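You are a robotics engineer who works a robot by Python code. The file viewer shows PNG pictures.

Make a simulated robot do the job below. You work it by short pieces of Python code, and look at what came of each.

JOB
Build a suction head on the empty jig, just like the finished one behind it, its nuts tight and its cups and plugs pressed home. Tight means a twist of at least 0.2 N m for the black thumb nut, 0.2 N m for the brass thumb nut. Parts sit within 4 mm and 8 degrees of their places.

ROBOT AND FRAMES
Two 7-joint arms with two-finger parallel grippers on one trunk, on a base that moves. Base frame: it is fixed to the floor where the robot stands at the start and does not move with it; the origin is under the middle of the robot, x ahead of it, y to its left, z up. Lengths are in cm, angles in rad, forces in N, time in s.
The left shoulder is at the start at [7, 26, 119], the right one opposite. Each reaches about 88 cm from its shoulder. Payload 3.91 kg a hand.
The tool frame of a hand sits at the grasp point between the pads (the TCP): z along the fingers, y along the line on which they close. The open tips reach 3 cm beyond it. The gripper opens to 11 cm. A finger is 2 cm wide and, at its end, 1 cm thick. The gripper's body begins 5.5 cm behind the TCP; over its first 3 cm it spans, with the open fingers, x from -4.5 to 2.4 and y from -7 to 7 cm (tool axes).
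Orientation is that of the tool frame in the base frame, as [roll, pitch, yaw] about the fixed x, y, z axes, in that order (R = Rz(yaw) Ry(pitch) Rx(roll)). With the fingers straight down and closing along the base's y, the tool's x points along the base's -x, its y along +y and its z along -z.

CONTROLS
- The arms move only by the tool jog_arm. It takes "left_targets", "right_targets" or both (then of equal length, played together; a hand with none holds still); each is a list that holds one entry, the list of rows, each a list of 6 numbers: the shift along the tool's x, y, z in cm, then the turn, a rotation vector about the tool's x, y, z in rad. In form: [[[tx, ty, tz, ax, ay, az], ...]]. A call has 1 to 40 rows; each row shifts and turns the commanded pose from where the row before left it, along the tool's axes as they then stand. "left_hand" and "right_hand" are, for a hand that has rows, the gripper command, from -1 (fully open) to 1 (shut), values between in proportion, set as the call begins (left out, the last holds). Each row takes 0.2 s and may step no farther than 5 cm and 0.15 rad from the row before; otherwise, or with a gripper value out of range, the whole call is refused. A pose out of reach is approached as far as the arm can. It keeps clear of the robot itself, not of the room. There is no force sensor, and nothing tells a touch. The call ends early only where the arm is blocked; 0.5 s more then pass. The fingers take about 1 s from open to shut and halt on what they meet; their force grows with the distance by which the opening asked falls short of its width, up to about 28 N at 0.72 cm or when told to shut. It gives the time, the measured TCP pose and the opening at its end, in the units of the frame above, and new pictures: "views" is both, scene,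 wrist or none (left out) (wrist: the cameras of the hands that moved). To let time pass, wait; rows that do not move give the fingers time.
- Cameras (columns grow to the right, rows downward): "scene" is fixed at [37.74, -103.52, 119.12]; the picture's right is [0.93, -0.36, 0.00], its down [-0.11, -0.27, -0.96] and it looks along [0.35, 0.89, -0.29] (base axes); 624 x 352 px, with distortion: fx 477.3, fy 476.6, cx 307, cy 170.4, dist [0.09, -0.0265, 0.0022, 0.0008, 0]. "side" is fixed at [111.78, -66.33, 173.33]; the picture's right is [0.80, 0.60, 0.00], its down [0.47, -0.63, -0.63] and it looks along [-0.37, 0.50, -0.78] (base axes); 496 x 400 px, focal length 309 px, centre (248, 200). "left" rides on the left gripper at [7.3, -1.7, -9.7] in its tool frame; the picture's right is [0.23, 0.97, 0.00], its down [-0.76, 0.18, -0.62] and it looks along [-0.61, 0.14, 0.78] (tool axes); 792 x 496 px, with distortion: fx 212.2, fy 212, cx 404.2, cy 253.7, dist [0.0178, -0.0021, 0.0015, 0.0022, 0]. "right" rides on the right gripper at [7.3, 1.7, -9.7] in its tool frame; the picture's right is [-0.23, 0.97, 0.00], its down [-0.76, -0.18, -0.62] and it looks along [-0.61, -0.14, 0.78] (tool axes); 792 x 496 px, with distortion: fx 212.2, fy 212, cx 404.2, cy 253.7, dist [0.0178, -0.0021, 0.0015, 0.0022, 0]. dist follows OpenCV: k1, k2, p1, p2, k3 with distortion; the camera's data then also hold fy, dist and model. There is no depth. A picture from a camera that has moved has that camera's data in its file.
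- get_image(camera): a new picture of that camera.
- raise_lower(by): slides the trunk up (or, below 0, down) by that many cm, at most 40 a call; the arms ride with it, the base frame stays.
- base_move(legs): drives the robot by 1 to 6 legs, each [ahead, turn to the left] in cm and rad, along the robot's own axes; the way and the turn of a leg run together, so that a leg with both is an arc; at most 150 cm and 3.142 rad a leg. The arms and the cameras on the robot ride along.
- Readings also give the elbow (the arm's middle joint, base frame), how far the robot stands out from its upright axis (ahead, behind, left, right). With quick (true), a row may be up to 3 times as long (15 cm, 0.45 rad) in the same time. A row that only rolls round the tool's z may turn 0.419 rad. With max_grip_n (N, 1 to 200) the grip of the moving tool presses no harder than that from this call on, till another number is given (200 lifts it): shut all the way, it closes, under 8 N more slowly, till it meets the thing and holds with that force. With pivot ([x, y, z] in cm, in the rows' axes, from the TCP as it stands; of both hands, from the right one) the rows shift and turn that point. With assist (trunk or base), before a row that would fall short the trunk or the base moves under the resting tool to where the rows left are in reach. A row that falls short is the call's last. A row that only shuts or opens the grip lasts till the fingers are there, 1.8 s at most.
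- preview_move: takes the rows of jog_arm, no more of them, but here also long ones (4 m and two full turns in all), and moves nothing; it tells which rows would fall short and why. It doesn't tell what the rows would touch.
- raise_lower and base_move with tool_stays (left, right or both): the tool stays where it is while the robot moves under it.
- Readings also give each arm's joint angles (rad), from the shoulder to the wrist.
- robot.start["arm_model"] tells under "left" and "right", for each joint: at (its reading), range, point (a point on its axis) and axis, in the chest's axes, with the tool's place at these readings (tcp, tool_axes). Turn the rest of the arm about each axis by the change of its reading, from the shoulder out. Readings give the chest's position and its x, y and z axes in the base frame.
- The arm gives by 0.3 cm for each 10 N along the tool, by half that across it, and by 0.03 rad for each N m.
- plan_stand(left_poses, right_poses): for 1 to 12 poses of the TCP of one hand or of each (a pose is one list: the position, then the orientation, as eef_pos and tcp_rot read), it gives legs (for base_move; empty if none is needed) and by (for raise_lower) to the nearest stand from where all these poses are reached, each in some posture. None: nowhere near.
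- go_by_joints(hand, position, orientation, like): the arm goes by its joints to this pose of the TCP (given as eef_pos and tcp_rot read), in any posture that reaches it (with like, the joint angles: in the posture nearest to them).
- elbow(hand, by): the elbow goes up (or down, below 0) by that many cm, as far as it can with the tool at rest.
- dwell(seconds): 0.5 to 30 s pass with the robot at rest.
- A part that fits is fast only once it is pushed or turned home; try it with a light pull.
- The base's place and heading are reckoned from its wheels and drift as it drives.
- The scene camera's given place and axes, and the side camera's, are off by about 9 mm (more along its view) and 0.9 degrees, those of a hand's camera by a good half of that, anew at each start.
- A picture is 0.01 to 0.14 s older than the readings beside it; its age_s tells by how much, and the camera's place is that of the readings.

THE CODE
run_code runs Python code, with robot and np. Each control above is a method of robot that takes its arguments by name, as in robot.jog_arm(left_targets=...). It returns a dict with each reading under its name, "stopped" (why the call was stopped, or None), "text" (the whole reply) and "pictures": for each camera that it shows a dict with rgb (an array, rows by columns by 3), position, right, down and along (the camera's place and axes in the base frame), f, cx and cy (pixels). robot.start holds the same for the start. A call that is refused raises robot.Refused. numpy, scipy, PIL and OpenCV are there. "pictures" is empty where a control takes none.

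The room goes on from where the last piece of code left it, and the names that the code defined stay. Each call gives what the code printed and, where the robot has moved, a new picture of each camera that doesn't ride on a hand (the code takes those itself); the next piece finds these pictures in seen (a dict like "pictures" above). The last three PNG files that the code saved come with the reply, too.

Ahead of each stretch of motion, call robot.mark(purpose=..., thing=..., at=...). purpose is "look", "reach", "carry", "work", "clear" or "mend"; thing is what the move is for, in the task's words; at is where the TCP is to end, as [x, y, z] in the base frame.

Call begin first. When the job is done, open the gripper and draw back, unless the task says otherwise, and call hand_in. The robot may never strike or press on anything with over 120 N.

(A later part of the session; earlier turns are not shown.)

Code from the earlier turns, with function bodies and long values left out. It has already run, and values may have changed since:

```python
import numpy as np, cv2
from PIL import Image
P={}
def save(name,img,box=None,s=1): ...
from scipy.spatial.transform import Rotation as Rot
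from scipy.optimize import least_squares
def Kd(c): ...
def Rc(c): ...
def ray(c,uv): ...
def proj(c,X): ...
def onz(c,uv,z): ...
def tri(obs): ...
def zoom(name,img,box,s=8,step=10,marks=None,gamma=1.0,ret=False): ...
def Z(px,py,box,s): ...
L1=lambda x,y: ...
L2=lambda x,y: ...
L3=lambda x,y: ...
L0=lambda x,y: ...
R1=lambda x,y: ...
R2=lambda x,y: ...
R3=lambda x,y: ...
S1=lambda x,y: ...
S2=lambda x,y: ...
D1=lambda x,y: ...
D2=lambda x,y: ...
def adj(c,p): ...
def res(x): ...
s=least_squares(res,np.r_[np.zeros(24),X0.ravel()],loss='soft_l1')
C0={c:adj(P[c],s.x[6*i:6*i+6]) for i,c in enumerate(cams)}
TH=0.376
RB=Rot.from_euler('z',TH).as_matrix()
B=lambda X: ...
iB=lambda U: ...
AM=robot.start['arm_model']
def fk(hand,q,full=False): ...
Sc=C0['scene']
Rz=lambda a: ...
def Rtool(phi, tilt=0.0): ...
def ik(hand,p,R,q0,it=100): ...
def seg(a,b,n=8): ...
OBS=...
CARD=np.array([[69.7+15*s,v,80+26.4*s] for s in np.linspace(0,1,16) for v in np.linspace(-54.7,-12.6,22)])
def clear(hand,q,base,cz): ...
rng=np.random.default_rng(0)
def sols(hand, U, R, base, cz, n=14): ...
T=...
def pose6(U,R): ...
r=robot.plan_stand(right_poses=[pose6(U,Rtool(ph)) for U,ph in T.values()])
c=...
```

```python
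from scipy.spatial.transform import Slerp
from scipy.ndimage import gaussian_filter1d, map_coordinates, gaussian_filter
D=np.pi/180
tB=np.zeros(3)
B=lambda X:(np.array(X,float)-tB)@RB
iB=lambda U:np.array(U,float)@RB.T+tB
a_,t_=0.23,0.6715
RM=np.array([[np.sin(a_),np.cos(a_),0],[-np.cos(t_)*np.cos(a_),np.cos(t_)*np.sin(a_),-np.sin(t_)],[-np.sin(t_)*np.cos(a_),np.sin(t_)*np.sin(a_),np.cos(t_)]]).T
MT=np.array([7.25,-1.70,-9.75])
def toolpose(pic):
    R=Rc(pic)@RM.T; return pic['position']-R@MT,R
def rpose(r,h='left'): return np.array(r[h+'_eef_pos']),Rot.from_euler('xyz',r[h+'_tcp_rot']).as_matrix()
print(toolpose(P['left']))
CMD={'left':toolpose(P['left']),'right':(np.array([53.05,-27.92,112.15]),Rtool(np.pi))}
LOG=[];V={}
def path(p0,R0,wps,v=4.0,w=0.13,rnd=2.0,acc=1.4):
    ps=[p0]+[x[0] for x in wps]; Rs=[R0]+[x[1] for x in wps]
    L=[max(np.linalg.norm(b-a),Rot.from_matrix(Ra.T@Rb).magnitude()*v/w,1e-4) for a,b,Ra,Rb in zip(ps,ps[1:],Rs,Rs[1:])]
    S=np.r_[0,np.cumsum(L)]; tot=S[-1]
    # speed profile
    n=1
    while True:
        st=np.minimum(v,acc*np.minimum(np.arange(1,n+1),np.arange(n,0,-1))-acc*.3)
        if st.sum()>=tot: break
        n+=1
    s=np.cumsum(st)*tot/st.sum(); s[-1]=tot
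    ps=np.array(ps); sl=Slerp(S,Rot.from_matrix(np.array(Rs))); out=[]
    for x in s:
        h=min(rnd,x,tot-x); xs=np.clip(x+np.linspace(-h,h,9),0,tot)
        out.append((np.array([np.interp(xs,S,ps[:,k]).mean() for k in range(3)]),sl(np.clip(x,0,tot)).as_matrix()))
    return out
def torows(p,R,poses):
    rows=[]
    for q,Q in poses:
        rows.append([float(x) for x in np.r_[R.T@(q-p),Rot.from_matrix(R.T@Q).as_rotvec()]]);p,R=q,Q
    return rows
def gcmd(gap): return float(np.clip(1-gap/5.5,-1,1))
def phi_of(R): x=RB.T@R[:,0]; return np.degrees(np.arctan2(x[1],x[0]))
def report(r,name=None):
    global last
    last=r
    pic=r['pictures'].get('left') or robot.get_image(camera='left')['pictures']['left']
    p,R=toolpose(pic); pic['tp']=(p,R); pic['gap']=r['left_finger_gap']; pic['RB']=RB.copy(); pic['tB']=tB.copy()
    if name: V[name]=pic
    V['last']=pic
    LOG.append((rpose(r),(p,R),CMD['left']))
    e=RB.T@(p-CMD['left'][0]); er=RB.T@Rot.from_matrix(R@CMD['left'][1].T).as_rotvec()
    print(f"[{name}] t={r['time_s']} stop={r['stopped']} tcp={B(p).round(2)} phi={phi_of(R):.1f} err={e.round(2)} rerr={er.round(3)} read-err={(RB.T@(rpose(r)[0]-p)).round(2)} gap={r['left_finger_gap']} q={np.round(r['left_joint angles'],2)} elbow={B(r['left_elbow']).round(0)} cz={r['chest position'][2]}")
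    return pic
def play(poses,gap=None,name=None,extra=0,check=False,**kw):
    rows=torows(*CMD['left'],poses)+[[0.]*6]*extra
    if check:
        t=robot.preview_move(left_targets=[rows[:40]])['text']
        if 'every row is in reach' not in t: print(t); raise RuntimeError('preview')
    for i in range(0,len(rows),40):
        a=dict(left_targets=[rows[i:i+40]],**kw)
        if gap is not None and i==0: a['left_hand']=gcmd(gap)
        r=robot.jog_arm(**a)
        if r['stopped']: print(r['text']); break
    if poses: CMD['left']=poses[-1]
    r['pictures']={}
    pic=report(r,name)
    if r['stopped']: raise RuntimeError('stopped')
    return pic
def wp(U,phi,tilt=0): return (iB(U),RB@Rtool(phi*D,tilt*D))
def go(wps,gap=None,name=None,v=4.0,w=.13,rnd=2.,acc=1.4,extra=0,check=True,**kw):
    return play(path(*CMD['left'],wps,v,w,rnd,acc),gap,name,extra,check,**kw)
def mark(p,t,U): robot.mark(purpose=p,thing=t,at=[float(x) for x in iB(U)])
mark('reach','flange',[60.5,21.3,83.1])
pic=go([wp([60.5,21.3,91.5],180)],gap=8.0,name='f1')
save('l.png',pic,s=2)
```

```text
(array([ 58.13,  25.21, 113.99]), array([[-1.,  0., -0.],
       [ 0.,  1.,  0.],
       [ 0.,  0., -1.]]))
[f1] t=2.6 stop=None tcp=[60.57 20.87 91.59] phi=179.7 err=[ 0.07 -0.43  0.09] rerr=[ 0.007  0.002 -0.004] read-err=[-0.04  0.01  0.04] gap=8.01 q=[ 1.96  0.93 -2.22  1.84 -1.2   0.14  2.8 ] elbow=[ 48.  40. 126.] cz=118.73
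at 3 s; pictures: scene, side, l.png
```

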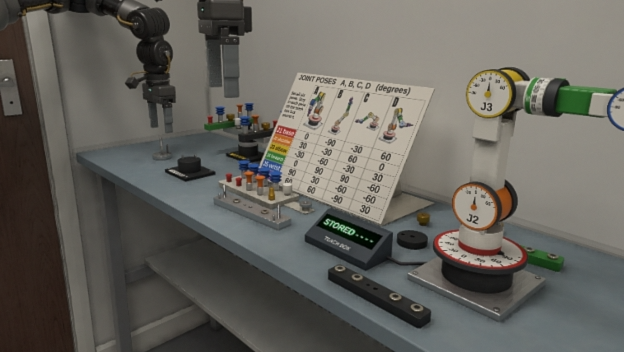

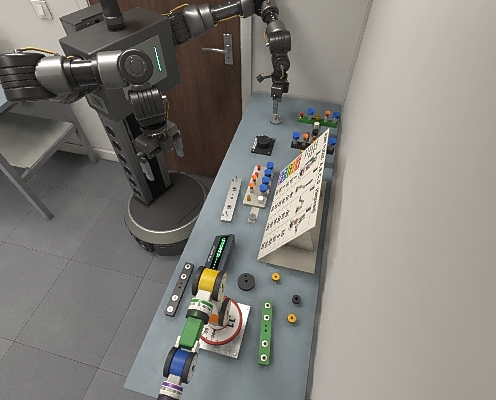

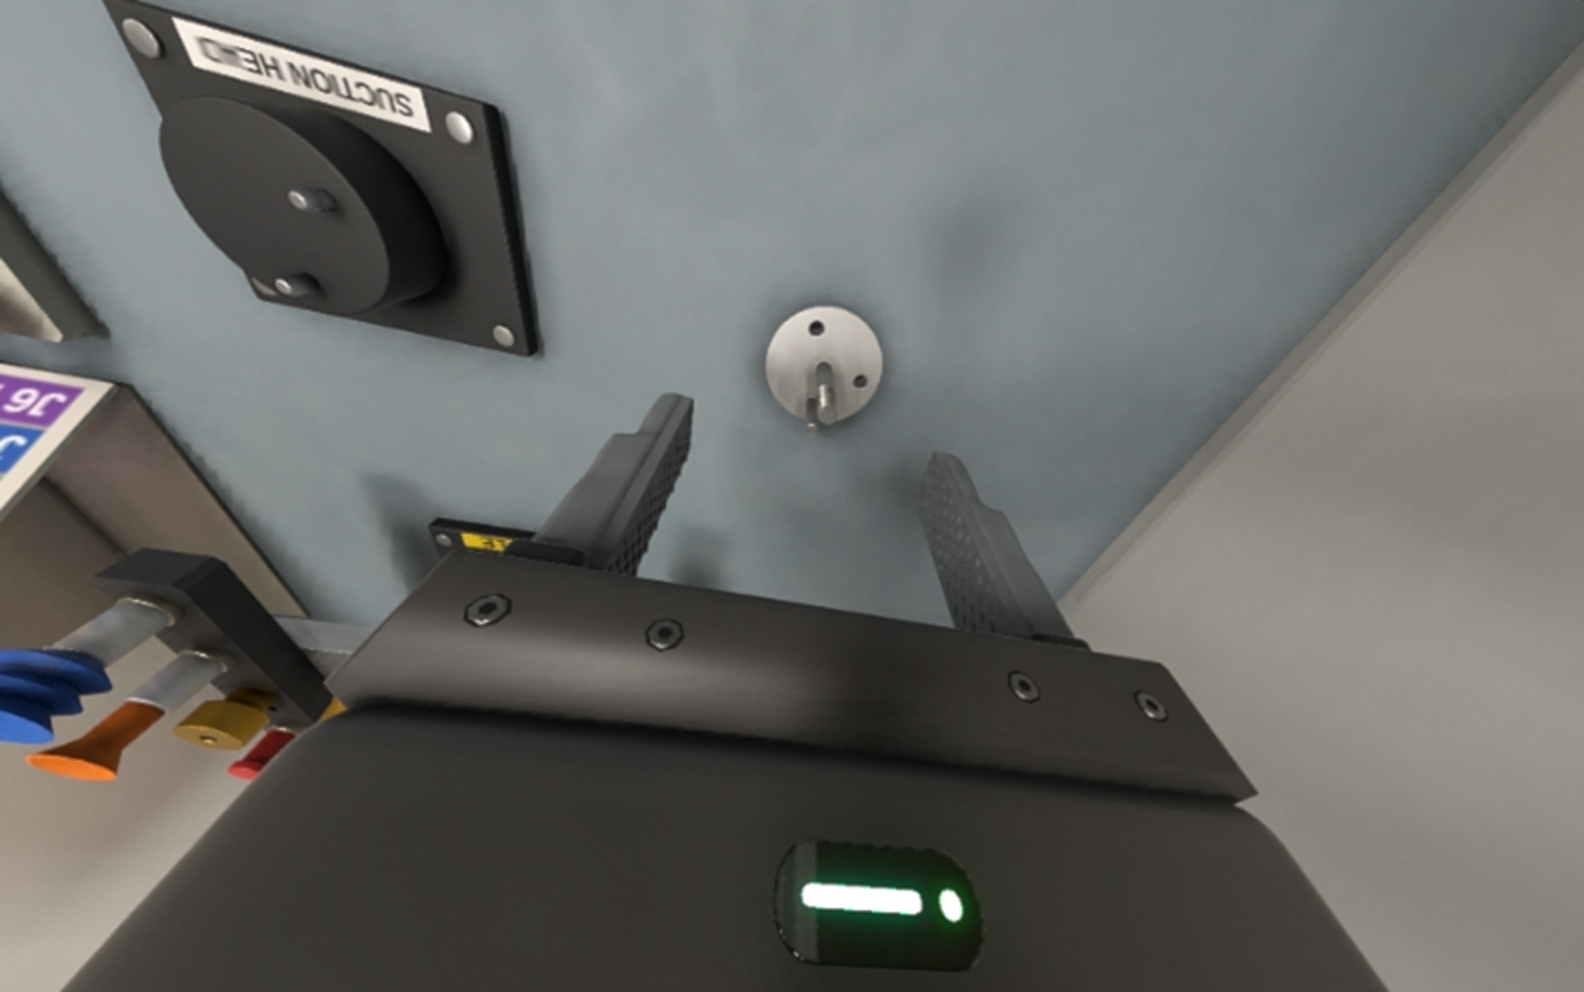

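```python
r=robot.get_image(camera='left');print(r['text'])
pic=report(r,'f1b')
MP={'left':s.x[12:18].copy()}
def cal(pic): 
    d=adj(pic,MP['left']); return d
c=cal(pic)
print([B(onz(c,L0(*p),79.8)).round(1) for p in [(1584,25),(1300,335),(1062,595),(1584,55),(1300,365)]])
print([B(onz(C0['left'],L0(*p),79.8)).round(1) for p in [(1418,0),(1300,235),(1187,468),(1050,487)]])
print([B(onz(C0['scene'],p,79.8)).round(1) for p in [(77,153),(140,143),(206,132)]])
print(seen.keys())
zoom('l.png',seen['scene'],(0,0,260,180),s=6,step=20,gamma=.7)
zoom('r.png',seen['side'],(150,0,360,140),s=7,step=20,gamma=.7)
```

```text
taken
Traceback (most recent call last):
  File "code13", line 3, in <module>
    pic=report(r,'f1b')
  File "code12", line 44, in report
    p,R=toolpose(pic); pic['tp']=(p,R); pic['gap']=r['left_finger_gap']; pic['RB']=RB.copy(); pic['tB']=tB.copy()
                                                   ~^^^^^^^^^^^^^^^^^^^
KeyError: 'left_finger_gap'
at 3 s; pictures: none, as the robot has not moved
```

```python
def snap(name=None):
    pic=robot.get_image(camera='left')['pictures']['left']
    p,R=toolpose(pic); pic['tp']=(p,R); pic['gap']=last['left_finger_gap']; pic['RB']=RB.copy(); pic['tB']=tB.copy()
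    if name: V[name]=pic
    V['last']=pic
    print('snap',B(p).round(2),'err',(RB.T@(p-CMD['left'][0])).round(2),(RB.T@Rot.from_matrix(R@CMD['left'][1].T).as_rotvec()).round(3))
    return pic
pic=snap('f1b')
MP={'left':s.x[12:18].copy()}
def cal(pic): 
    d=adj(pic,MP['left']); return d
c=cal(pic)
print([B(onz(c,L0(*p),79.8)).round(1) for p in [(1584,25),(1300,335),(1062,595),(1584,55),(1300,365)]])
print([B(onz(C0['left'],L0(*p),79.8)).round(1) for p in [(1418,0),(1300,235),(1187,468),(1050,487)]])
print([B(onz(C0['scene'],p,79.8)).round(1) for p in [(77,153),(140,143),(206,132)]])
print(last['text'])
sc=robot.get_image(camera='scene')['pictures']['scene'];sd=robot.get_image(camera='side')['pictures']['side']
zoom('l.png',sc,(0,0,260,180),s=6,step=20,gamma=.7)
zoom('r.png',sd,(150,0,360,140),s=7,step=20,gamma=.7)
```

```text
Traceback (most recent call last):
  File "code14", line 9, in <module>
    pic=snap('f1b')
  File "code14", line 4, in snap
    p,R=toolpose(pic); pic['tp']=(p,R); pic['gap']=last['left_finger_gap']; pic['RB']=RB.copy(); pic['tB']=tB.copy()
                                                   ~~~~^^^^^^^^^^^^^^^^^^^
KeyError: 'left_finger_gap'
at 3 s; pictures: none, as the robot has not moved
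```

```python
last={'left_finger_gap':8.01,'text':''}
pic=snap('f1b')
MP={'left':s.x[12:18].copy()}
def cal(pic): 
    d=adj(pic,MP['left']); return d
c=cal(pic)
print([B(onz(c,L0(*p),79.8)).round(1) for p in [(1584,25),(1300,335),(1062,595),(1584,55),(1300,365)]])
print([B(onz(C0['left'],L0(*p),79.8)).round(1) for p in [(1418,0),(1300,235),(1187,468),(1050,487)]])
print([B(onz(C0['scene'],p,79.8)).round(1) for p in [(77,153),(140,143),(206,132)]])
sc=robot.get_image(camera='scene')['pictures']['scene'];sd=robot.get_image(camera='side')['pictures']['side']
zoom('l.png',sc,(0,0,260,180),s=6,step=20,gamma=.7)
zoom('r.png',sd,(150,0,360,140),s=7,step=20,gamma=.7)
```

```text
snap [60.57 20.87 91.59] err [ 0.07 -0.43  0.09] [ 0.007  0.002 -0.004]
[array([44.1, 43.4, 79.8]), array([54.3, 43.6, 79.8]), array([73.8, 43.8, 79.8]), array([44.6, 44.3, 79.8]), array([55.5, 44.9, 79.8])]
[array([53.3, 43.9, 79.8]), array([66.6, 43.8, 79.8]), array([90.5, 44. , 79.8]), array([91.2, 28.6, 79.8])]
[array([44.1, 43.1, 79.8]), array([63.7, 43. , 79.8]), array([89.2, 43.6, 79.8])]
at 3 s; pictures: l.png, r.png
```

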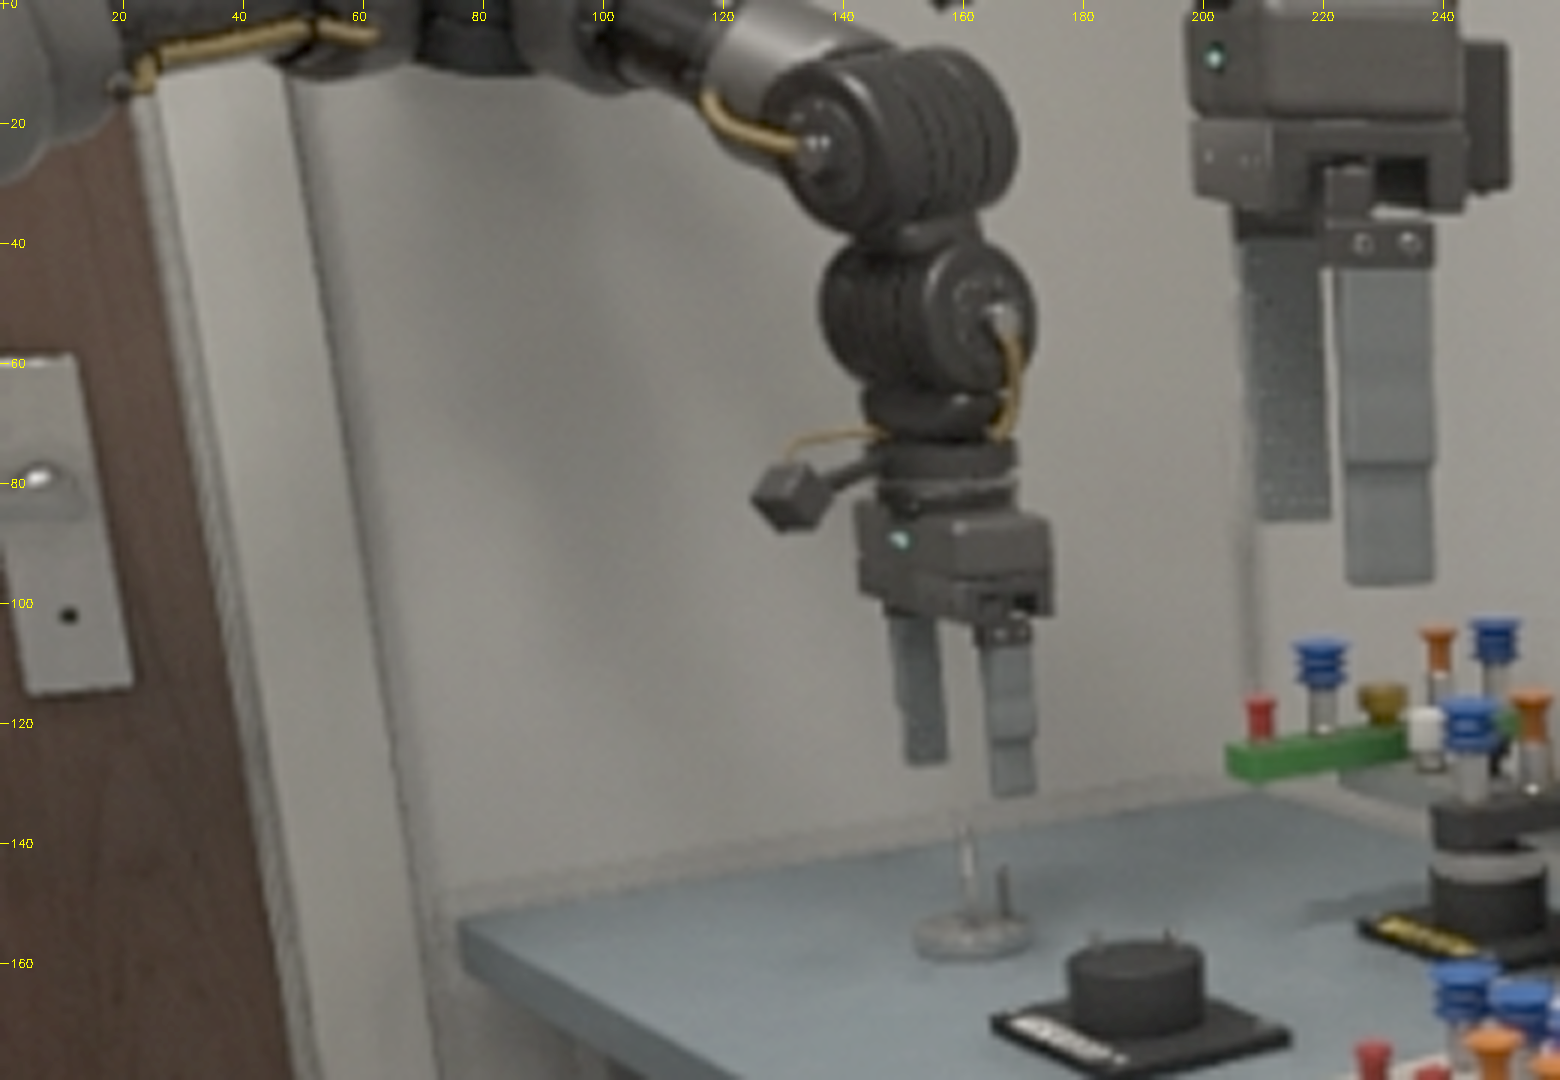

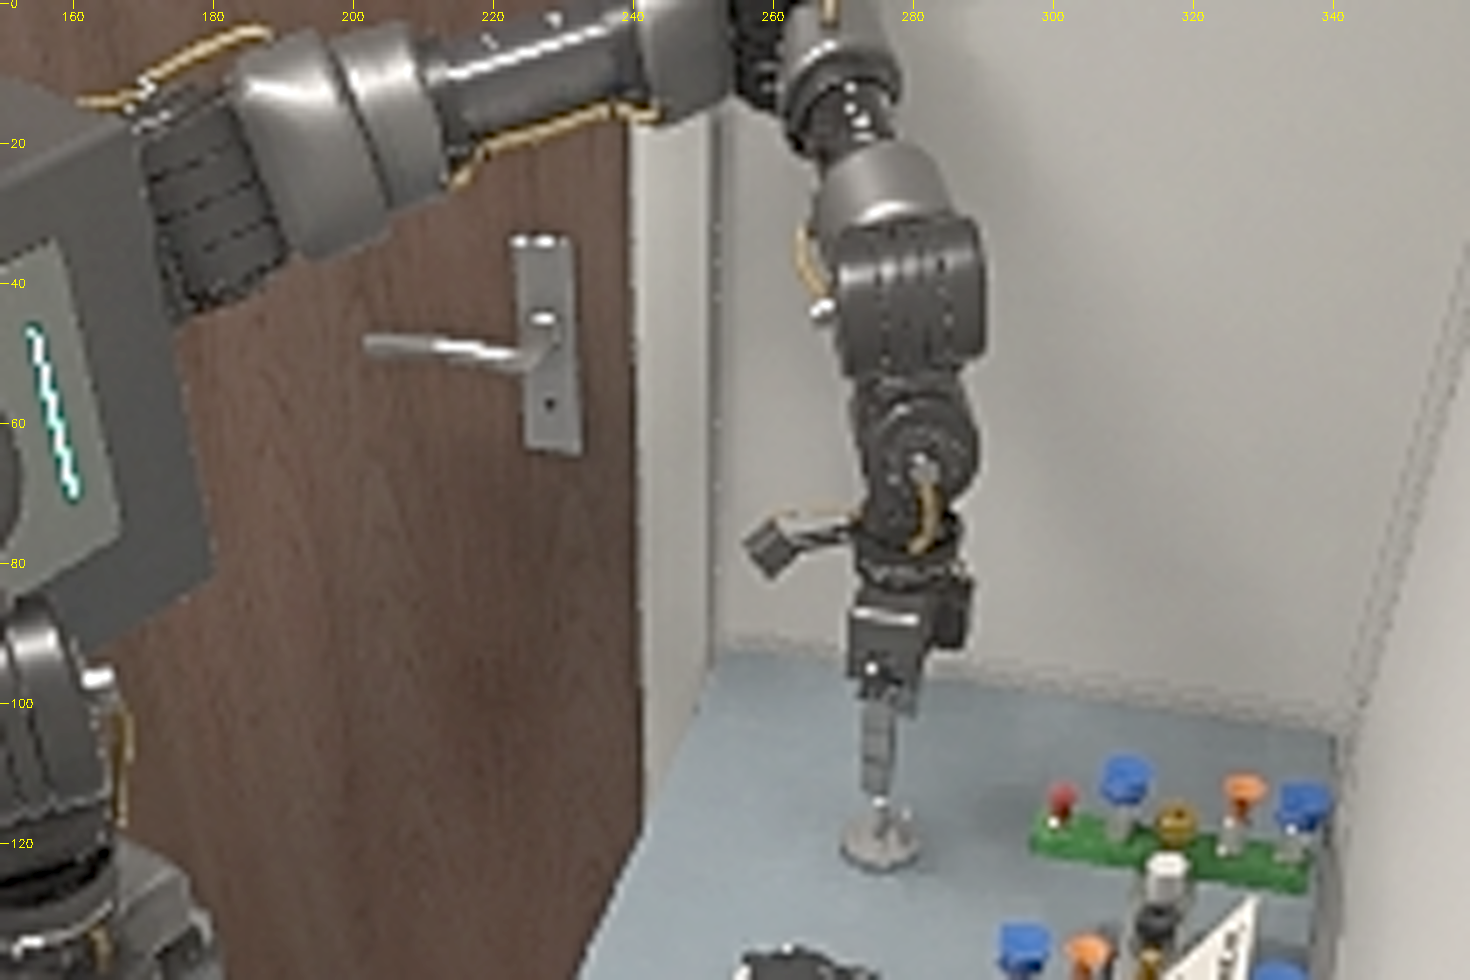

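```python
mark('mend','elbow away from the side wall',[60.5,21.3,91.5])
r=robot.elbow(hand='left',by=6)
print(r['text'])
pic=report(r,'f2')
```

```text
time_s: 4.3
left_eef_pos: [48.76, 40.94, 91.38]
left_tcp_rot: [3.139, -0.005, -2.764]
left_finger_gap: 8.01
left_joint angles: [1.951, 0.901, -2.218, 1.843, -1.183, 0.14, 2.838]
left_elbow: [31.2, 54.18, 126.25]
left hand out of reach, approached as far as the arm can: row 1
right_eef_pos: [53.21, -27.79, 112.21]
right_tcp_rot: [-3.141, -0.003, -3.14]
right_finger_gap: 11.01
right_joint angles: [2.232, 0.555, -2.002, 1.676, -1.466, 0.541, 2.599]
right_elbow: [34.49, -43.65, 138.19]
trunk travel left (down, up): [-69.7, 24.3]
robot x, y, heading: [0.02, -0.06, -0.002]
stands out: [58.4, 28.4, 62.4, 51.4]
chest position: [0.11, 0.03, 118.63]
chest axes: [[1.0, 0.0017, -0.0009], [-0.0017, 1.0, -0.0002], [0.0009, 0.0002, 1.0]]
stopped (left hand): the arm was blocked; the commanded pose is now the measured one
[f2] t=4.3 stop=stopped (left hand): the arm was blocked; the commanded pose is now the measured one tcp=[60.44 20.12 91.4 ] phi=-179.9 err=[-0.06 -1.18 -0.1 ] rerr=[0.002 0.004 0.002] read-err=[-0.06  0.06 -0.02] gap=8.01 q=[ 1.95  0.9  -2.22  1.84 -1.18  0.14  2.84] elbow=[ 49.  39. 126.] cz=118.63
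at 4 s; pictures: scene, side
```

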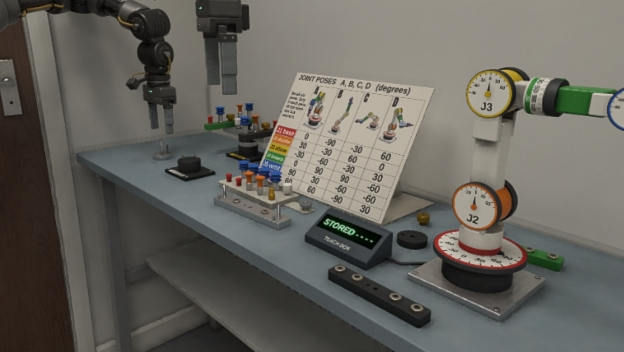

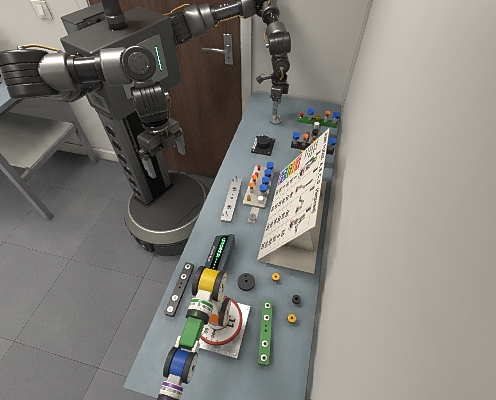

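```python
CMD['left']=V['f2']['tp']
def simpath(q,poses,chest,Rch=np.eye(3),hand='left',w=None):
    out=[]
    for (p,R),c in zip(poses,chest):
        q2=ik(hand,Rch.T@(p-c),Rch.T@R,q,100)
        if q2 is None: out.append(None); continue
        q=q2; e=fk(hand,q,True)[2][3]; out.append((q.copy(),B(Rch@e+c)))
    return out
q0=np.array(AM['left']['at'])
ps=path(*toolpose(P['left']),[wp([60.5,21.3,91.5],180)],v=1,w=.03)
o=simpath(q0,ps,[np.array([0,0,118.9])]*len(ps)); print(o[-1])
qn=np.array(last['left_joint angles'])
n=15
o=simpath(qn,[CMD['left']]*n,[np.array([0,0,118.7+k]) for k in range(n)])
for x in o[::3]: print(x)
ps=path(*CMD['left'],[wp([60.5,21.3,83.1],180)],v=1)
o2=simpath(o[-1][0],ps,[np.array([0,0,132.7])]*len(ps)); print(o2[-1])
for q in sorted(sols('left',[60.5,21.3,83.1],Rtool(np.pi),(0,0,-TH),133,20),key=lambda q:q[2]): print(q.round(2),clear('left',q,(0,0,-TH),133)[3].round(1))
```

```text
(array([ 1.927,  0.943, -2.173,  1.836, -1.22 ,  0.12 ,  2.798]), array([ 48.487,  40.141, 125.745]))
(array([ 1.951,  0.902, -2.219,  1.838, -1.183,  0.14 ,  2.836]), array([ 48.977,  38.889, 126.42 ]))
(array([ 1.884,  0.894, -2.231,  1.816, -1.129,  0.095,  2.826]), array([ 49.528,  38.475, 127.788]))
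(array([ 1.815,  0.882, -2.242,  1.784, -1.074,  0.057,  2.812]), array([ 50.042,  37.963, 129.101]))
(array([ 1.745,  0.867, -2.251,  1.746, -1.017,  0.024,  2.794]), array([ 50.506,  37.356, 130.353]))
(array([ 1.675,  0.847, -2.259,  1.699, -0.961, -0.002,  2.774]), array([ 50.906,  36.658, 131.535]))
(array([ 1.434,  0.778, -2.284,  1.483, -0.757, -0.033,  2.674]), array([ 51.279,  34.494, 126.805]))
[ 1.54  0.68 -2.57  1.5  -0.56  0.04  2.8 ] [ 52.5  31.5 129.4]
[ 1.54  0.68 -2.56  1.5  -0.56  0.03  2.8 ] [ 52.5  31.5 129.4]
[ 1.54  0.68 -2.56  1.5  -0.56  0.03  2.8 ] [ 52.5  31.5 129.4]
[ 1.54  0.69 -2.56  1.5  -0.56  0.03  2.79] [ 52.5  31.6 129.4]
[ 1.52  0.7  -2.51  1.5  -0.6   0.02  2.77] [ 52.3  32.1 128.9]
[ 1.49  0.73 -2.43  1.49 -0.65  0.    2.73] [ 52.   33.  128.2]
[ 1.47  0.74 -2.39  1.49 -0.68 -0.01  2.72] [ 51.8  33.4 127.9]
[ 1.46  0.76 -2.35  1.48 -0.71 -0.02  2.7 ] [ 51.6  33.8 127.5]
[ 1.4   0.79 -2.23  1.47 -0.78 -0.05  2.65] [ 51.   34.8 126.4]
[ 1.4   0.79 -2.23  1.47 -0.79 -0.05  2.65] [ 51.   34.9 126.3]
[ 1.38  0.8  -2.19  1.47 -0.81 -0.06  2.63] [ 50.8  35.2 126. ]
[ 1.38  0.8  -2.18  1.46 -0.82 -0.06  2.63] [ 50.8  35.2 125.9]
[ 1.37  0.8  -2.17  1.46 -0.82 -0.06  2.62] [ 50.7  35.3 125.8]
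[ 1.33  0.82 -2.07  1.45 -0.88 -0.09  2.59] [ 50.2  36.  124.8]
[ 1.32  0.83 -2.05  1.45 -0.89 -0.1   2.58] [ 50.1  36.1 124.6]
[ 1.31  0.83 -2.04  1.45 -0.9  -0.1   2.58] [ 50.1  36.2 124.5]
[ 1.23  0.85 -1.87  1.43 -0.98 -0.15  2.52] [ 49.3  37.  123. ]
[ 1.21  0.85 -1.84  1.43 -1.   -0.16  2.51] [ 49.1  37.1 122.7]
[ 1.09  0.87 -1.61  1.41 -1.11 -0.23  2.44] [ 48.   37.9 120.5]
[ 0.99  0.86 -1.43  1.39 -1.19 -0.3   2.38] [ 47.   38.2 118.6]
at 4 s; pictures: none, as the robot has not moved
```

```python
mark('mend','elbow away from the side wall',[60.44,20.12,91.4])
r=robot.raise_lower(by=12,tool_stays='left')
print(r['text'])
pic=report(r,'f3')
save('l.png',pic,s=2)
```

```text
time_s: 6.6
left_eef_pos: [48.72, 40.92, 91.34]
left_tcp_rot: [3.14, -0.007, -2.768]
left_finger_gap: 8.01
left_joint angles: [1.681, 0.846, -2.262, 1.705, -0.962, 0.002, 2.777]
left_elbow: [33.69, 52.88, 131.58]
right_eef_pos: [52.99, -27.87, 124.05]
right_tcp_rot: [-3.141, -0.001, -3.14]
right_finger_gap: 11.01
right_joint angles: [2.238, 0.555, -2.004, 1.677, -1.466, 0.546, 2.597]
right_elbow: [34.36, -43.52, 149.98]
trunk travel left (down, up): [-81.7, 12.3]
robot x, y, heading: [0.02, -0.06, -0.002]
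stands out: [58.3, 28.4, 61.1, 51.5]
chest position: [0.14, 0.07, 130.4]
chest axes: [[1.0, 0.0016, -0.0002], [-0.0016, 1.0, -0.0001], [0.0002, 0.0001, 1.0]]
[f3] t=6.6 stop=None tcp=[60.41 20.11 91.36] phi=180.0 err=[-0.04 -0.   -0.04] rerr=[ 0.     0.    -0.002] read-err=[-0.06  0.06 -0.02] gap=8.01 q=[ 1.68  0.85 -2.26  1.7  -0.96  0.    2.78] elbow=[ 51.  37. 132.] cz=130.4
at 7 s; pictures: scene, side, l.png
```

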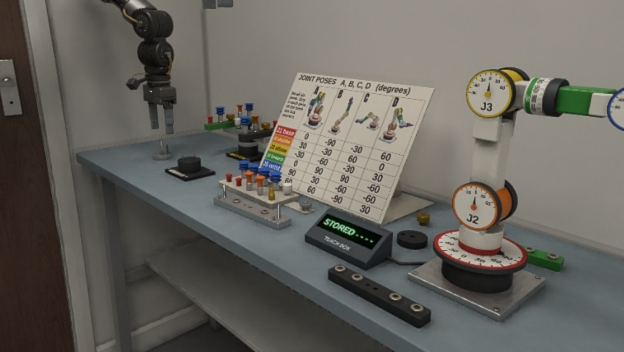

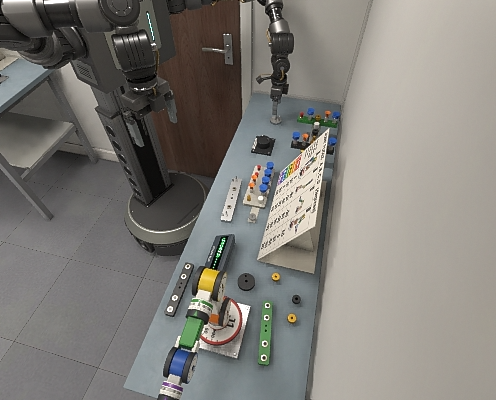

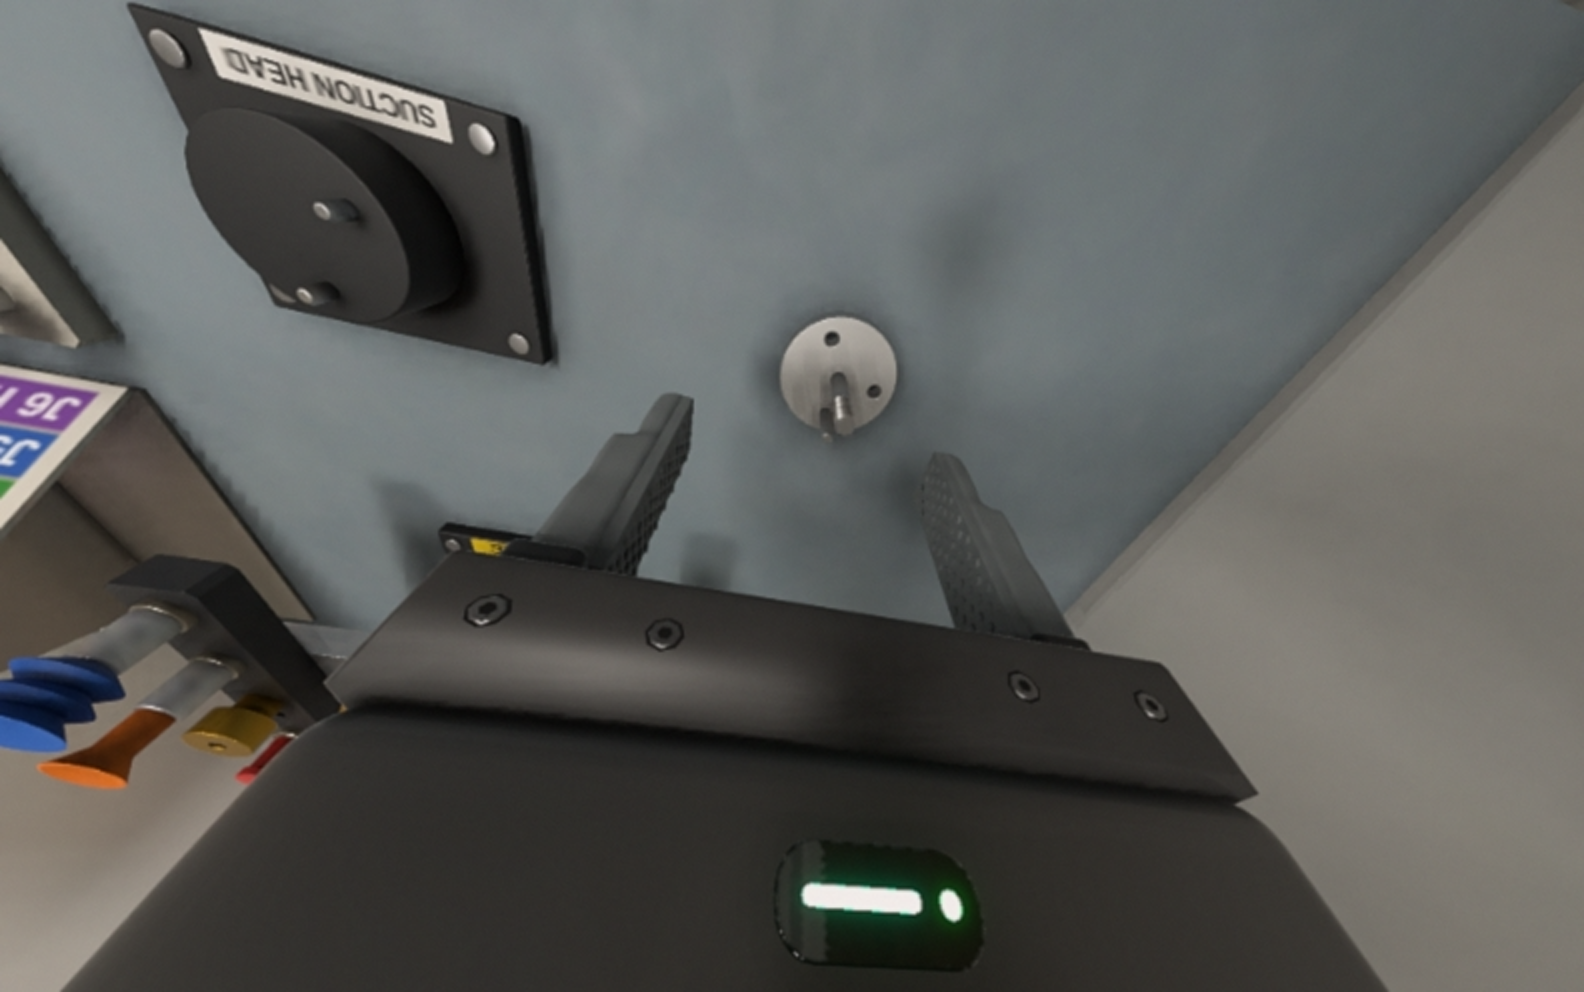

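```python
V['s0']=dict(P['left']);V['s0']['tp']=toolpose(P['left']);V['s0']['RB']=RB.copy();V['s0']['tB']=tB.copy()
def cb(pic,mp=None):
    # calibrated camera, in bench axes
    d=adj(pic,MP['left'] if mp is None else mp); Rb,tb=pic['RB'],pic['tB']
    d['position']=(d['position']-tb)@Rb
    for k in ['right','down','along']: d[k]=d[k]@Rb
    return d
def samp(c,X,sig=0):
    uv=proj(c,X.reshape(-1,3)); im=c['rgb'].astype(float)
    if sig: im=gaussian_filter(im,(sig,sig,0))
    return np.stack([map_coordinates(im[...,k],[uv[:,1],uv[:,0]],order=3,mode='nearest') for k in range(3)],-1).reshape(X.shape)
def ortho(c,U,half=(4,4),res=.01,marks=(),circ=(),gamma=1.,grid=1.):
    # top view: up = +u, left = +v
    us=U[0]+np.arange(half[0],-half[0],-res); vs=U[1]+np.arange(half[1],-half[1],-res)
    X=np.stack(list(np.meshgrid(us,vs,indexing='ij'))+[np.full((len(us),len(vs)),U[2])],-1)
    uv=proj(c,X.reshape(-1,3)).reshape(len(us),len(vs),2).astype(np.float32)
    im=cv2.remap(c['rgb'],uv[...,0],uv[...,1],cv2.INTER_CUBIC)
    if gamma!=1: im=(255*(im/255.)**gamma).astype(np.uint8)
    px=lambda p:(int(round((vs[0]-p[1])/res)),int(round((us[0]-p[0])/res)))
    for u in np.arange(np.ceil(us[-1]/grid)*grid,us[0],grid):
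        y=px((u,0))[1];cv2.line(im,(0,y),(8,y),(255,255,0),1);cv2.putText(im,f'{u:g}',(10,y+4),0,.4,(255,255,0),1)
    for v in np.arange(np.ceil(vs[-1]/grid)*grid,vs[0],grid):
        x=px((0,v))[0];cv2.line(im,(x,0),(x,8),(255,255,0),1);cv2.putText(im,f'{v:g}',(x-8,20),0,.4,(255,255,0),1)
    def topl(p):
        p=np.array(p,float)
        if len(p)==3: o=c['position'];p=o+(p-o)*(U[2]-o[2])/(p[2]-o[2])
        return px(p)
    for p in marks: cv2.drawMarker(im,topl(p),(255,0,255),cv2.MARKER_CROSS,9,1)
    for p,r in circ:
        for a in np.linspace(0,2*np.pi,int(max(16,r*20)),endpoint=False):
            q=np.array(p,float);q[:2]+=r*np.array([np.cos(a),np.sin(a)]);cv2.circle(im,topl(q),1,(0,255,0),-1)
    return im
def put(name,*ims):
    h=max(i.shape[0] for i in ims)
    Image.fromarray(np.hstack([np.pad(i,((0,h-i.shape[0]),(0,4),(0,0))) for i in ims])).save(name)
def fitc(c,U,r,dr=.25,pol=0,arcs=((0,360),),fixr=False,n=72,it=3,chan=None,full=False):
    # circle in the plane z=U[2]; pol +1: brighter outside, -1: brighter inside, 0: any colour step
    U=np.array(U,float); ang=np.radians(np.concatenate([np.arange(a,b,360/n) for a,b in arcs]))
    e=np.c_[np.cos(ang),np.sin(ang),0*ang]
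    im=c['rgb'].astype(float)
    for k in range(it):
        ds=np.linspace(-dr,dr,41); X=U+e[:,None]*(r+ds)[None,:,None]
        uv=proj(c,X.reshape(-1,3)); x0,y0=np.maximum(0,np.floor(uv.min(0)-8)).astype(int);x1,y1=np.ceil(uv.max(0)+8).astype(int)
        sub=im[y0:y1,x0:x1]
        I=np.stack([map_coordinates(sub[...,j],[uv[:,1]-y0,uv[:,0]-x0],order=3,mode='nearest') for j in range(3)],-1).reshape(X.shape)
        G=gaussian_filter1d(I,1.5,axis=1,order=1,mode='nearest')
        g=np.linalg.norm(G,axis=2) if pol==0 else pol*(G@(np.ones(3)/3 if chan is None else np.array(chan,float)))
        j=np.clip(g.argmax(1),1,39);i=np.arange(len(j));a,b,cc=g[i,j-1],g[i,j],g[i,j+1]
        off=np.clip(.5*(a-cc)/np.minimum(a-2*b+cc,-1e-9),-1,1); rr=r+ds[j]+off*(ds[1]-ds[0])
        pts=U+e*rr[:,None]; wt=np.clip(b/np.median(b),0,1)
        f=lambda x:wt*(np.linalg.norm(pts[:,:2]-x[:2],axis=1)-(r if fixr else x[2]))
        so=least_squares(f,[U[0],U[1],r],loss='cauchy',f_scale=.02)
        U[:2]=so.x[:2]
        if not fixr: r=so.x[2]
        dr=max(dr*.7,min(dr,.1))
    if full: return U,r,np.median(np.abs(so.fun)),pts[np.abs(so.fun)<.04]
    return U,round(r,3),round(float(np.median(np.abs(so.fun))),3)
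put('l.png',*[ortho(cb(V[k]),[60.5,21.3,81.0],(3.6,3.6),.012) for k in ['s0','f1','f3']])
put('r.png',*[ortho(cb(V[k]),[58.9,2.2,84.0],(3.6,3.6),.012,gamma=.6) for k in ['s0','f1','f3']])
put('s.png',*[ortho(cb(V[k]),[58.9,2.2,80.8],(6,6),.02,gamma=.6) for k in ['s0','f1','f3']])
```

```text
at 7 s; pictures: l.png, r.png, s.png
```

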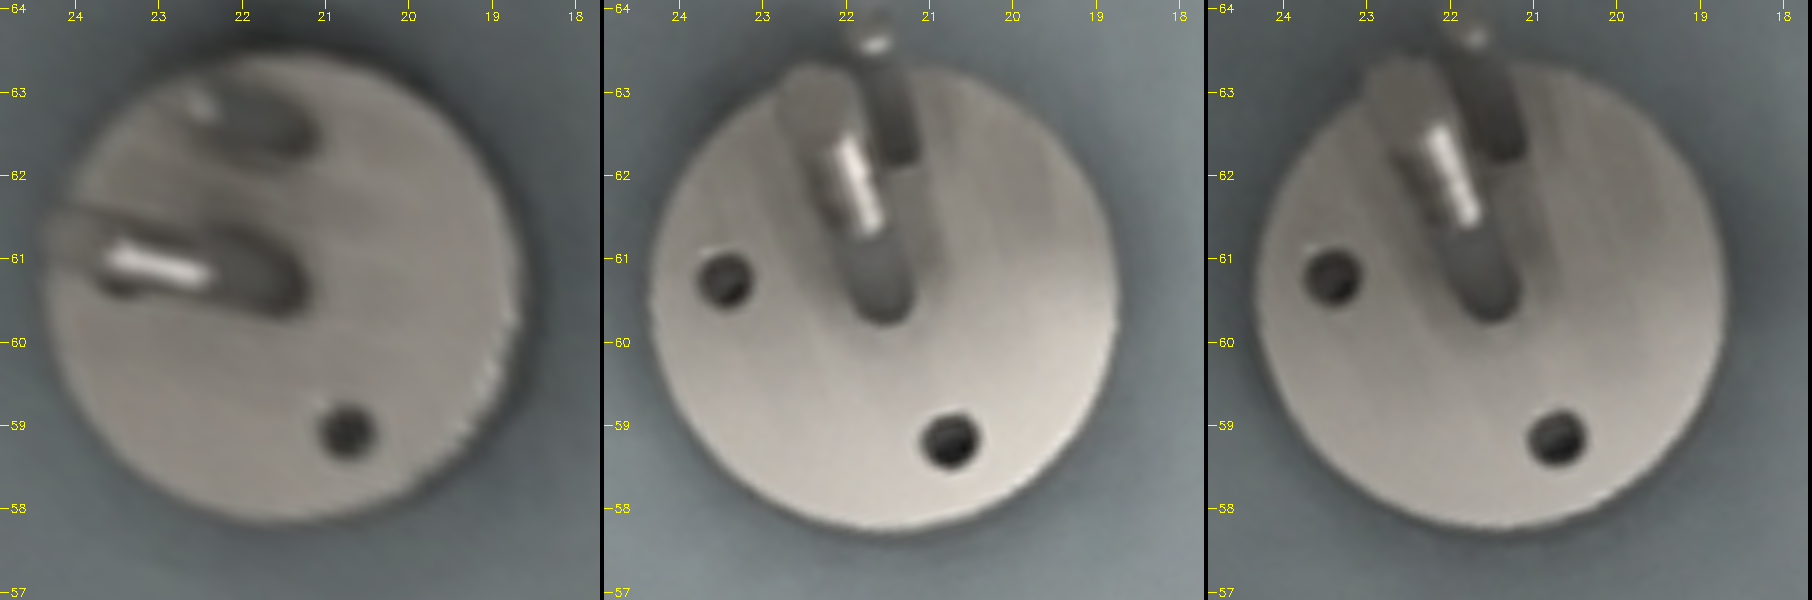

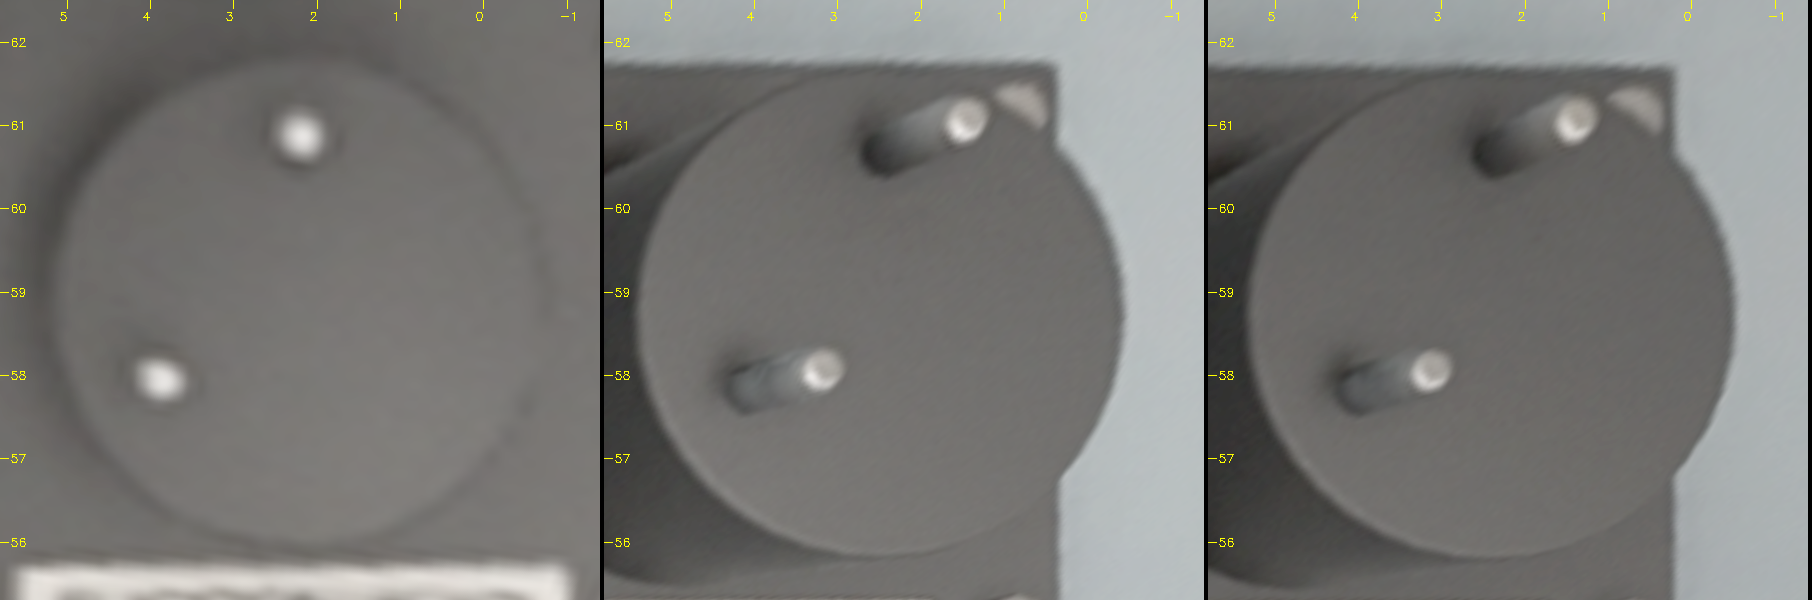

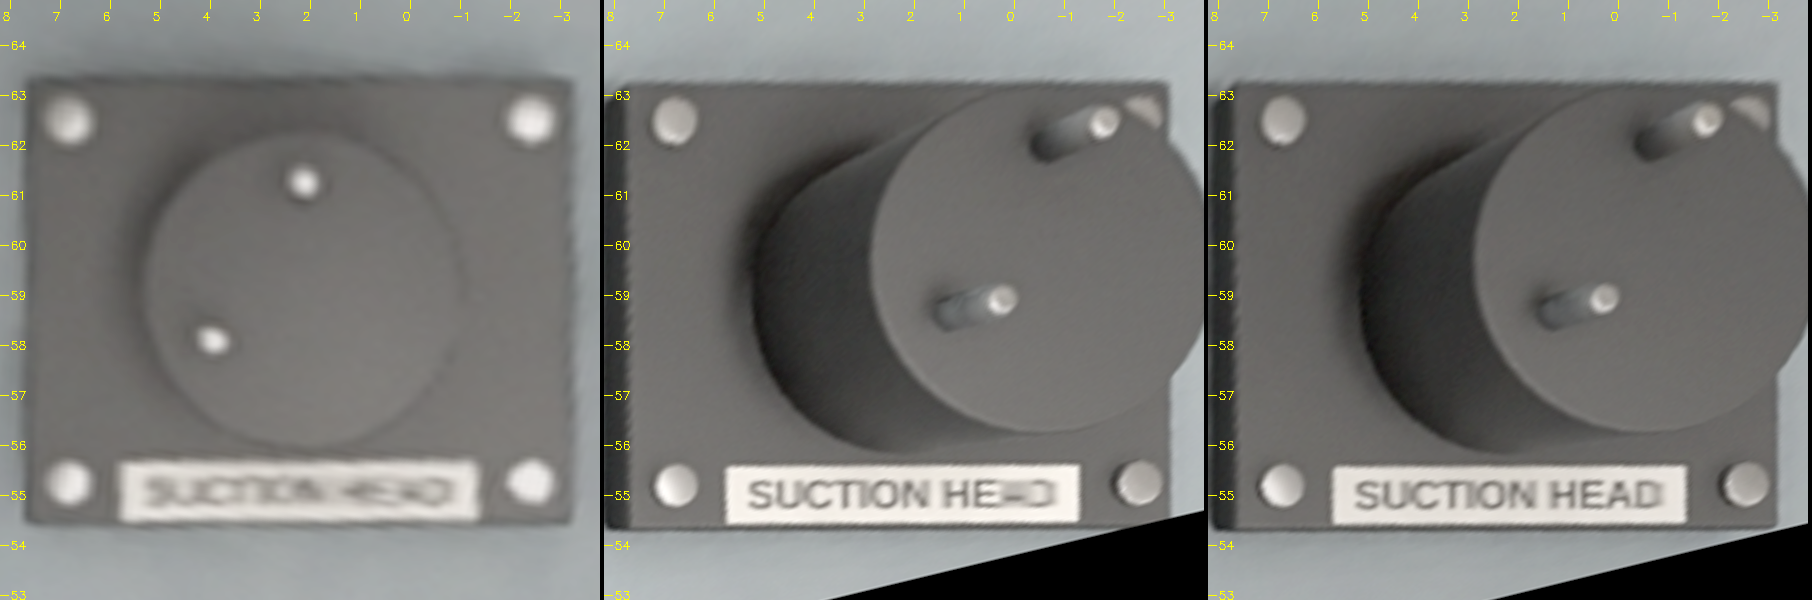

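```python
F={'sFL':([55.25,6.75,80.9],.42,-1,.2),'sFR':([55.25,-2.45,80.9],.42,-1,.2),'sBL':([62.48,6.75,80.9],.42,-1,.2),'sBR':([62.48,-2.45,80.9],.42,-1,.2),
 'boss':([58.85,2.2,83.8],2.9,0,.2),'pinB':([60.76,2.21,84.7],.24,-1,.15),'pinL':([57.9,3.86,84.7],.24,-1,.15),
 'fl':([60.6,21.5,81.0],2.8,-1,.25),'flh1':([58.87,20.73,81.0],.34,1,.2),'flh2':([60.77,23.42,81.0],.34,1,.2)}
F={k:dict(U=np.array(v[0]),r=v[1],pol=v[2],dr=v[3]) for k,v in F.items()}
OB={}
def observe(view,feats,arcs=((0,360),),show=True,fixr=False):
    c=cb(V[view])
    for f in feats:
        d=F[f];U,r,e=fitc(c,d['U'],d['r'],d['dr'],d['pol'],arcs,fixr=fixr)
        OB[(view,f)]=proj(c,U)
        if show: print(view,f,U.round(3),r,e,'d',(U-d['U'])[:2].round(2))
for k in ['f1','f3']: observe(k,['sFL','sFR','sBL','boss','pinB','pinL','fl','flh1','flh2'])
observe('s0',['sFL','sFR','sBL','sBR','boss','pinB','pinL','fl','flh1'])
MP0=MP['left'].copy()
def ba(views=None,show=True,sp=.03,sr=.0007,free=(),fixed=()):
    ob=[(k,uv) for k,uv in OB.items() if views is None or k[0] in views]
    vs=sorted({k[0] for k,_ in ob}); fs=sorted({k[1] for k,_ in ob})
    U0=np.array([F[f]['U'] for f in fs])
    def cams(x):
        C={}
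        for i,v in enumerate(vs):
            c=cb(V[v],x[:6]); C[v]=adj(c,x[6+6*i:12+6*i])
        return C
    nb=6+6*len(vs)
    def res(x):
        C=cams(x);U=x[nb:].reshape(-1,3);r=[]
        for v in vs:
            idx=[(fs.index(k[1]),uv) for k,uv in ob if k[0]==v]
            r.append(((proj(C[v],U[[i for i,_ in idx]])-np.array([u for _,u in idx]))/.2).ravel())
        r+= [(x[:3]-MP0[:3])/.25,(x[3:6]-MP0[3:])/.004,((U-U0)/np.array([.003 if f in fixed else 1. for f in fs])[:,None]).ravel()]
        e=x[6:nb].reshape(-1,6); r+=[(e[:,:3]/sp).ravel(),(e[:,3:]/sr).ravel()]
        return np.concatenate(r)
    so=least_squares(res,np.r_[MP['left'],np.zeros(6*len(vs)),U0.ravel()],loss='soft_l1')
    cov=np.linalg.inv(so.jac.T@so.jac)
    MP['left']=so.x[:6].copy(); U=so.x[nb:].reshape(-1,3);C=cams(so.x)
    print('mount',so.x[:6].round(4),'sd',np.sqrt(np.diag(cov)[:6]).round(4))
    for i,f in enumerate(fs):
        F[f]['U']=U[i].copy()
        if show: print(f,U[i].round(3),np.sqrt(np.diag(cov)[nb+3*i:nb+3*i+3]).round(2),{k[0]:(proj(C[k[0]],U[i])-uv).round(1).tolist() for k,uv in ob if k[1]==f})
    if show:
        for i,v in enumerate(vs): print(v,so.x[6+6*i:12+6*i].round(3))
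ba()
```

```text
f1 sFL [55.185  6.809 80.9  ] 0.397 0.004 d [-0.07  0.06]
f1 sFR [55.235 -2.414 80.9  ] 0.419 0.008 d [-0.01  0.04]
f1 sBL [62.453  6.845 80.9  ] 0.429 0.009 d [-0.03  0.1 ]
f1 boss [58.811  2.285 83.8  ] 2.954 0.009 d [-0.04  0.09]
f1 pinB [60.761  2.163 84.7  ] 0.22 0.009 d [ 0.   -0.05]
f1 pinL [57.88   3.819 84.7  ] 0.217 0.006 d [-0.02 -0.04]
f1 fl [60.555 21.542 81.   ] 2.799 0.008 d [-0.04  0.04]
f1 flh1 [58.808 20.744 81.   ] 0.331 0.011 d [-0.06  0.01]
f1 flh2 [60.738 23.444 81.   ] 0.324 0.006 d [-0.03  0.02]
f3 sFL [55.181  6.759 80.9  ] 0.402 0.004 d [-0.07  0.01]
f3 sFR [55.212 -2.471 80.9  ] 0.42 0.006 d [-0.04 -0.02]
f3 sBL [62.459  6.759 80.9  ] 0.428 0.013 d [-0.02  0.01]
f3 boss [58.796  2.208 83.8  ] 2.956 0.011 d [-0.05  0.01]
f3 pinB [60.755  2.079 84.7  ] 0.222 0.008 d [-0.01 -0.13]
f3 pinL [57.868  3.75  84.7  ] 0.213 0.007 d [-0.03 -0.11]
f3 fl [60.582 21.501 81.   ] 2.807 0.007 d [-0.02  0.  ]
f3 flh1 [58.842 20.715 81.   ] 0.337 0.012 d [-0.03 -0.02]
f3 flh2 [60.772 23.409 81.   ] 0.337 0.007 d [ 0.   -0.01]
s0 sFL [55.25   6.823 80.9  ] 0.385 0.005 d [-0.    0.07]
s0 sFR [55.275 -2.404 80.9  ] 0.4 0.014 d [0.02 0.05]
s0 sBL [62.481  6.829 80.9  ] 0.398 0.006 d [0.   0.08]
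s0 sBR [62.504 -2.405 80.9  ] 0.393 0.011 d [0.02 0.04]
s0 boss [58.892  2.241 83.8  ] 2.898 0.014 d [0.04 0.04]
s0 pinB [60.77   2.194 84.7  ] 0.181 0.004 d [ 0.01 -0.02]
s0 pinL [57.914  3.854 84.7  ] 0.188 0.008 d [ 0.01 -0.01]
s0 fl [60.647 21.509 81.   ] 2.802 0.012 d [0.05 0.01]
s0 flh1 [58.91  20.732 81.   ] 0.315 0.006 d [0.04 0.  ]
mount [-0.174  0.072  0.167  0.004  0.003 -0.006] sd [0.178 0.198 0.189 0.003 0.003 0.003]
boss [58.836  2.174 83.777] [0.19 0.18 0.21] {'f1': [-0.0, -0.0], 'f3': [0.0, 0.1], 's0': [-0.1, -0.2]}
fl [60.596 21.476 80.933] [0.2  0.19 0.24] {'f1': [0.0, 0.0], 'f3': [-0.0, -0.0], 's0': [0.0, -0.0]}
flh1 [58.845 20.679 80.954] [0.19 0.18 0.25] {'f1': [0.0, 0.1], 'f3': [-0.0, -0.1], 's0': [-0.0, -0.1]}
flh2 [60.739 23.359 81.048] [0.29 0.24 0.65] {'f1': [-0.0, 0.0], 'f3': [0.0, -0.0]}
pinB [60.747  2.146 84.772] [0.19 0.18 0.21] {'f1': [-0.1, -0.1], 'f3': [0.1, 0.0], 's0': [0.1, 0.1]}
pinL [57.878  3.794 84.767] [0.18 0.17 0.21] {'f1': [-0.0, -0.1], 'f3': [0.0, 0.0], 's0': [0.0, 0.0]}
sBL [62.45   6.779 80.942] [0.2  0.18 0.22] {'f1': [-0.1, -0.0], 'f3': [0.1, -0.0], 's0': [0.1, 0.1]}
sBR [62.469 -2.46  80.9  ] [0.24 0.22 0.98] {'s0': [0.0, 0.0]}
sFL [55.198  6.753 80.945] [0.18 0.17 0.22] {'f1': [0.0, 0.1], 'f3': [-0.0, -0.0], 's0': [-0.0, -0.1]}
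sFR [55.245 -2.459 80.94 ] [0.19 0.17 0.22] {'f1': [0.1, -0.0], 'f3': [-0.1, -0.0], 's0': [0.0, 0.0]}
f1 [-0.018  0.005 -0.015 -0.    -0.     0.001]
f3 [ 0.017 -0.003  0.019  0.     0.    -0.   ]
s0 [ 0.    -0.001 -0.003  0.     0.    -0.   ]
at 7 s; pictures: none, as the robot has not moved
```

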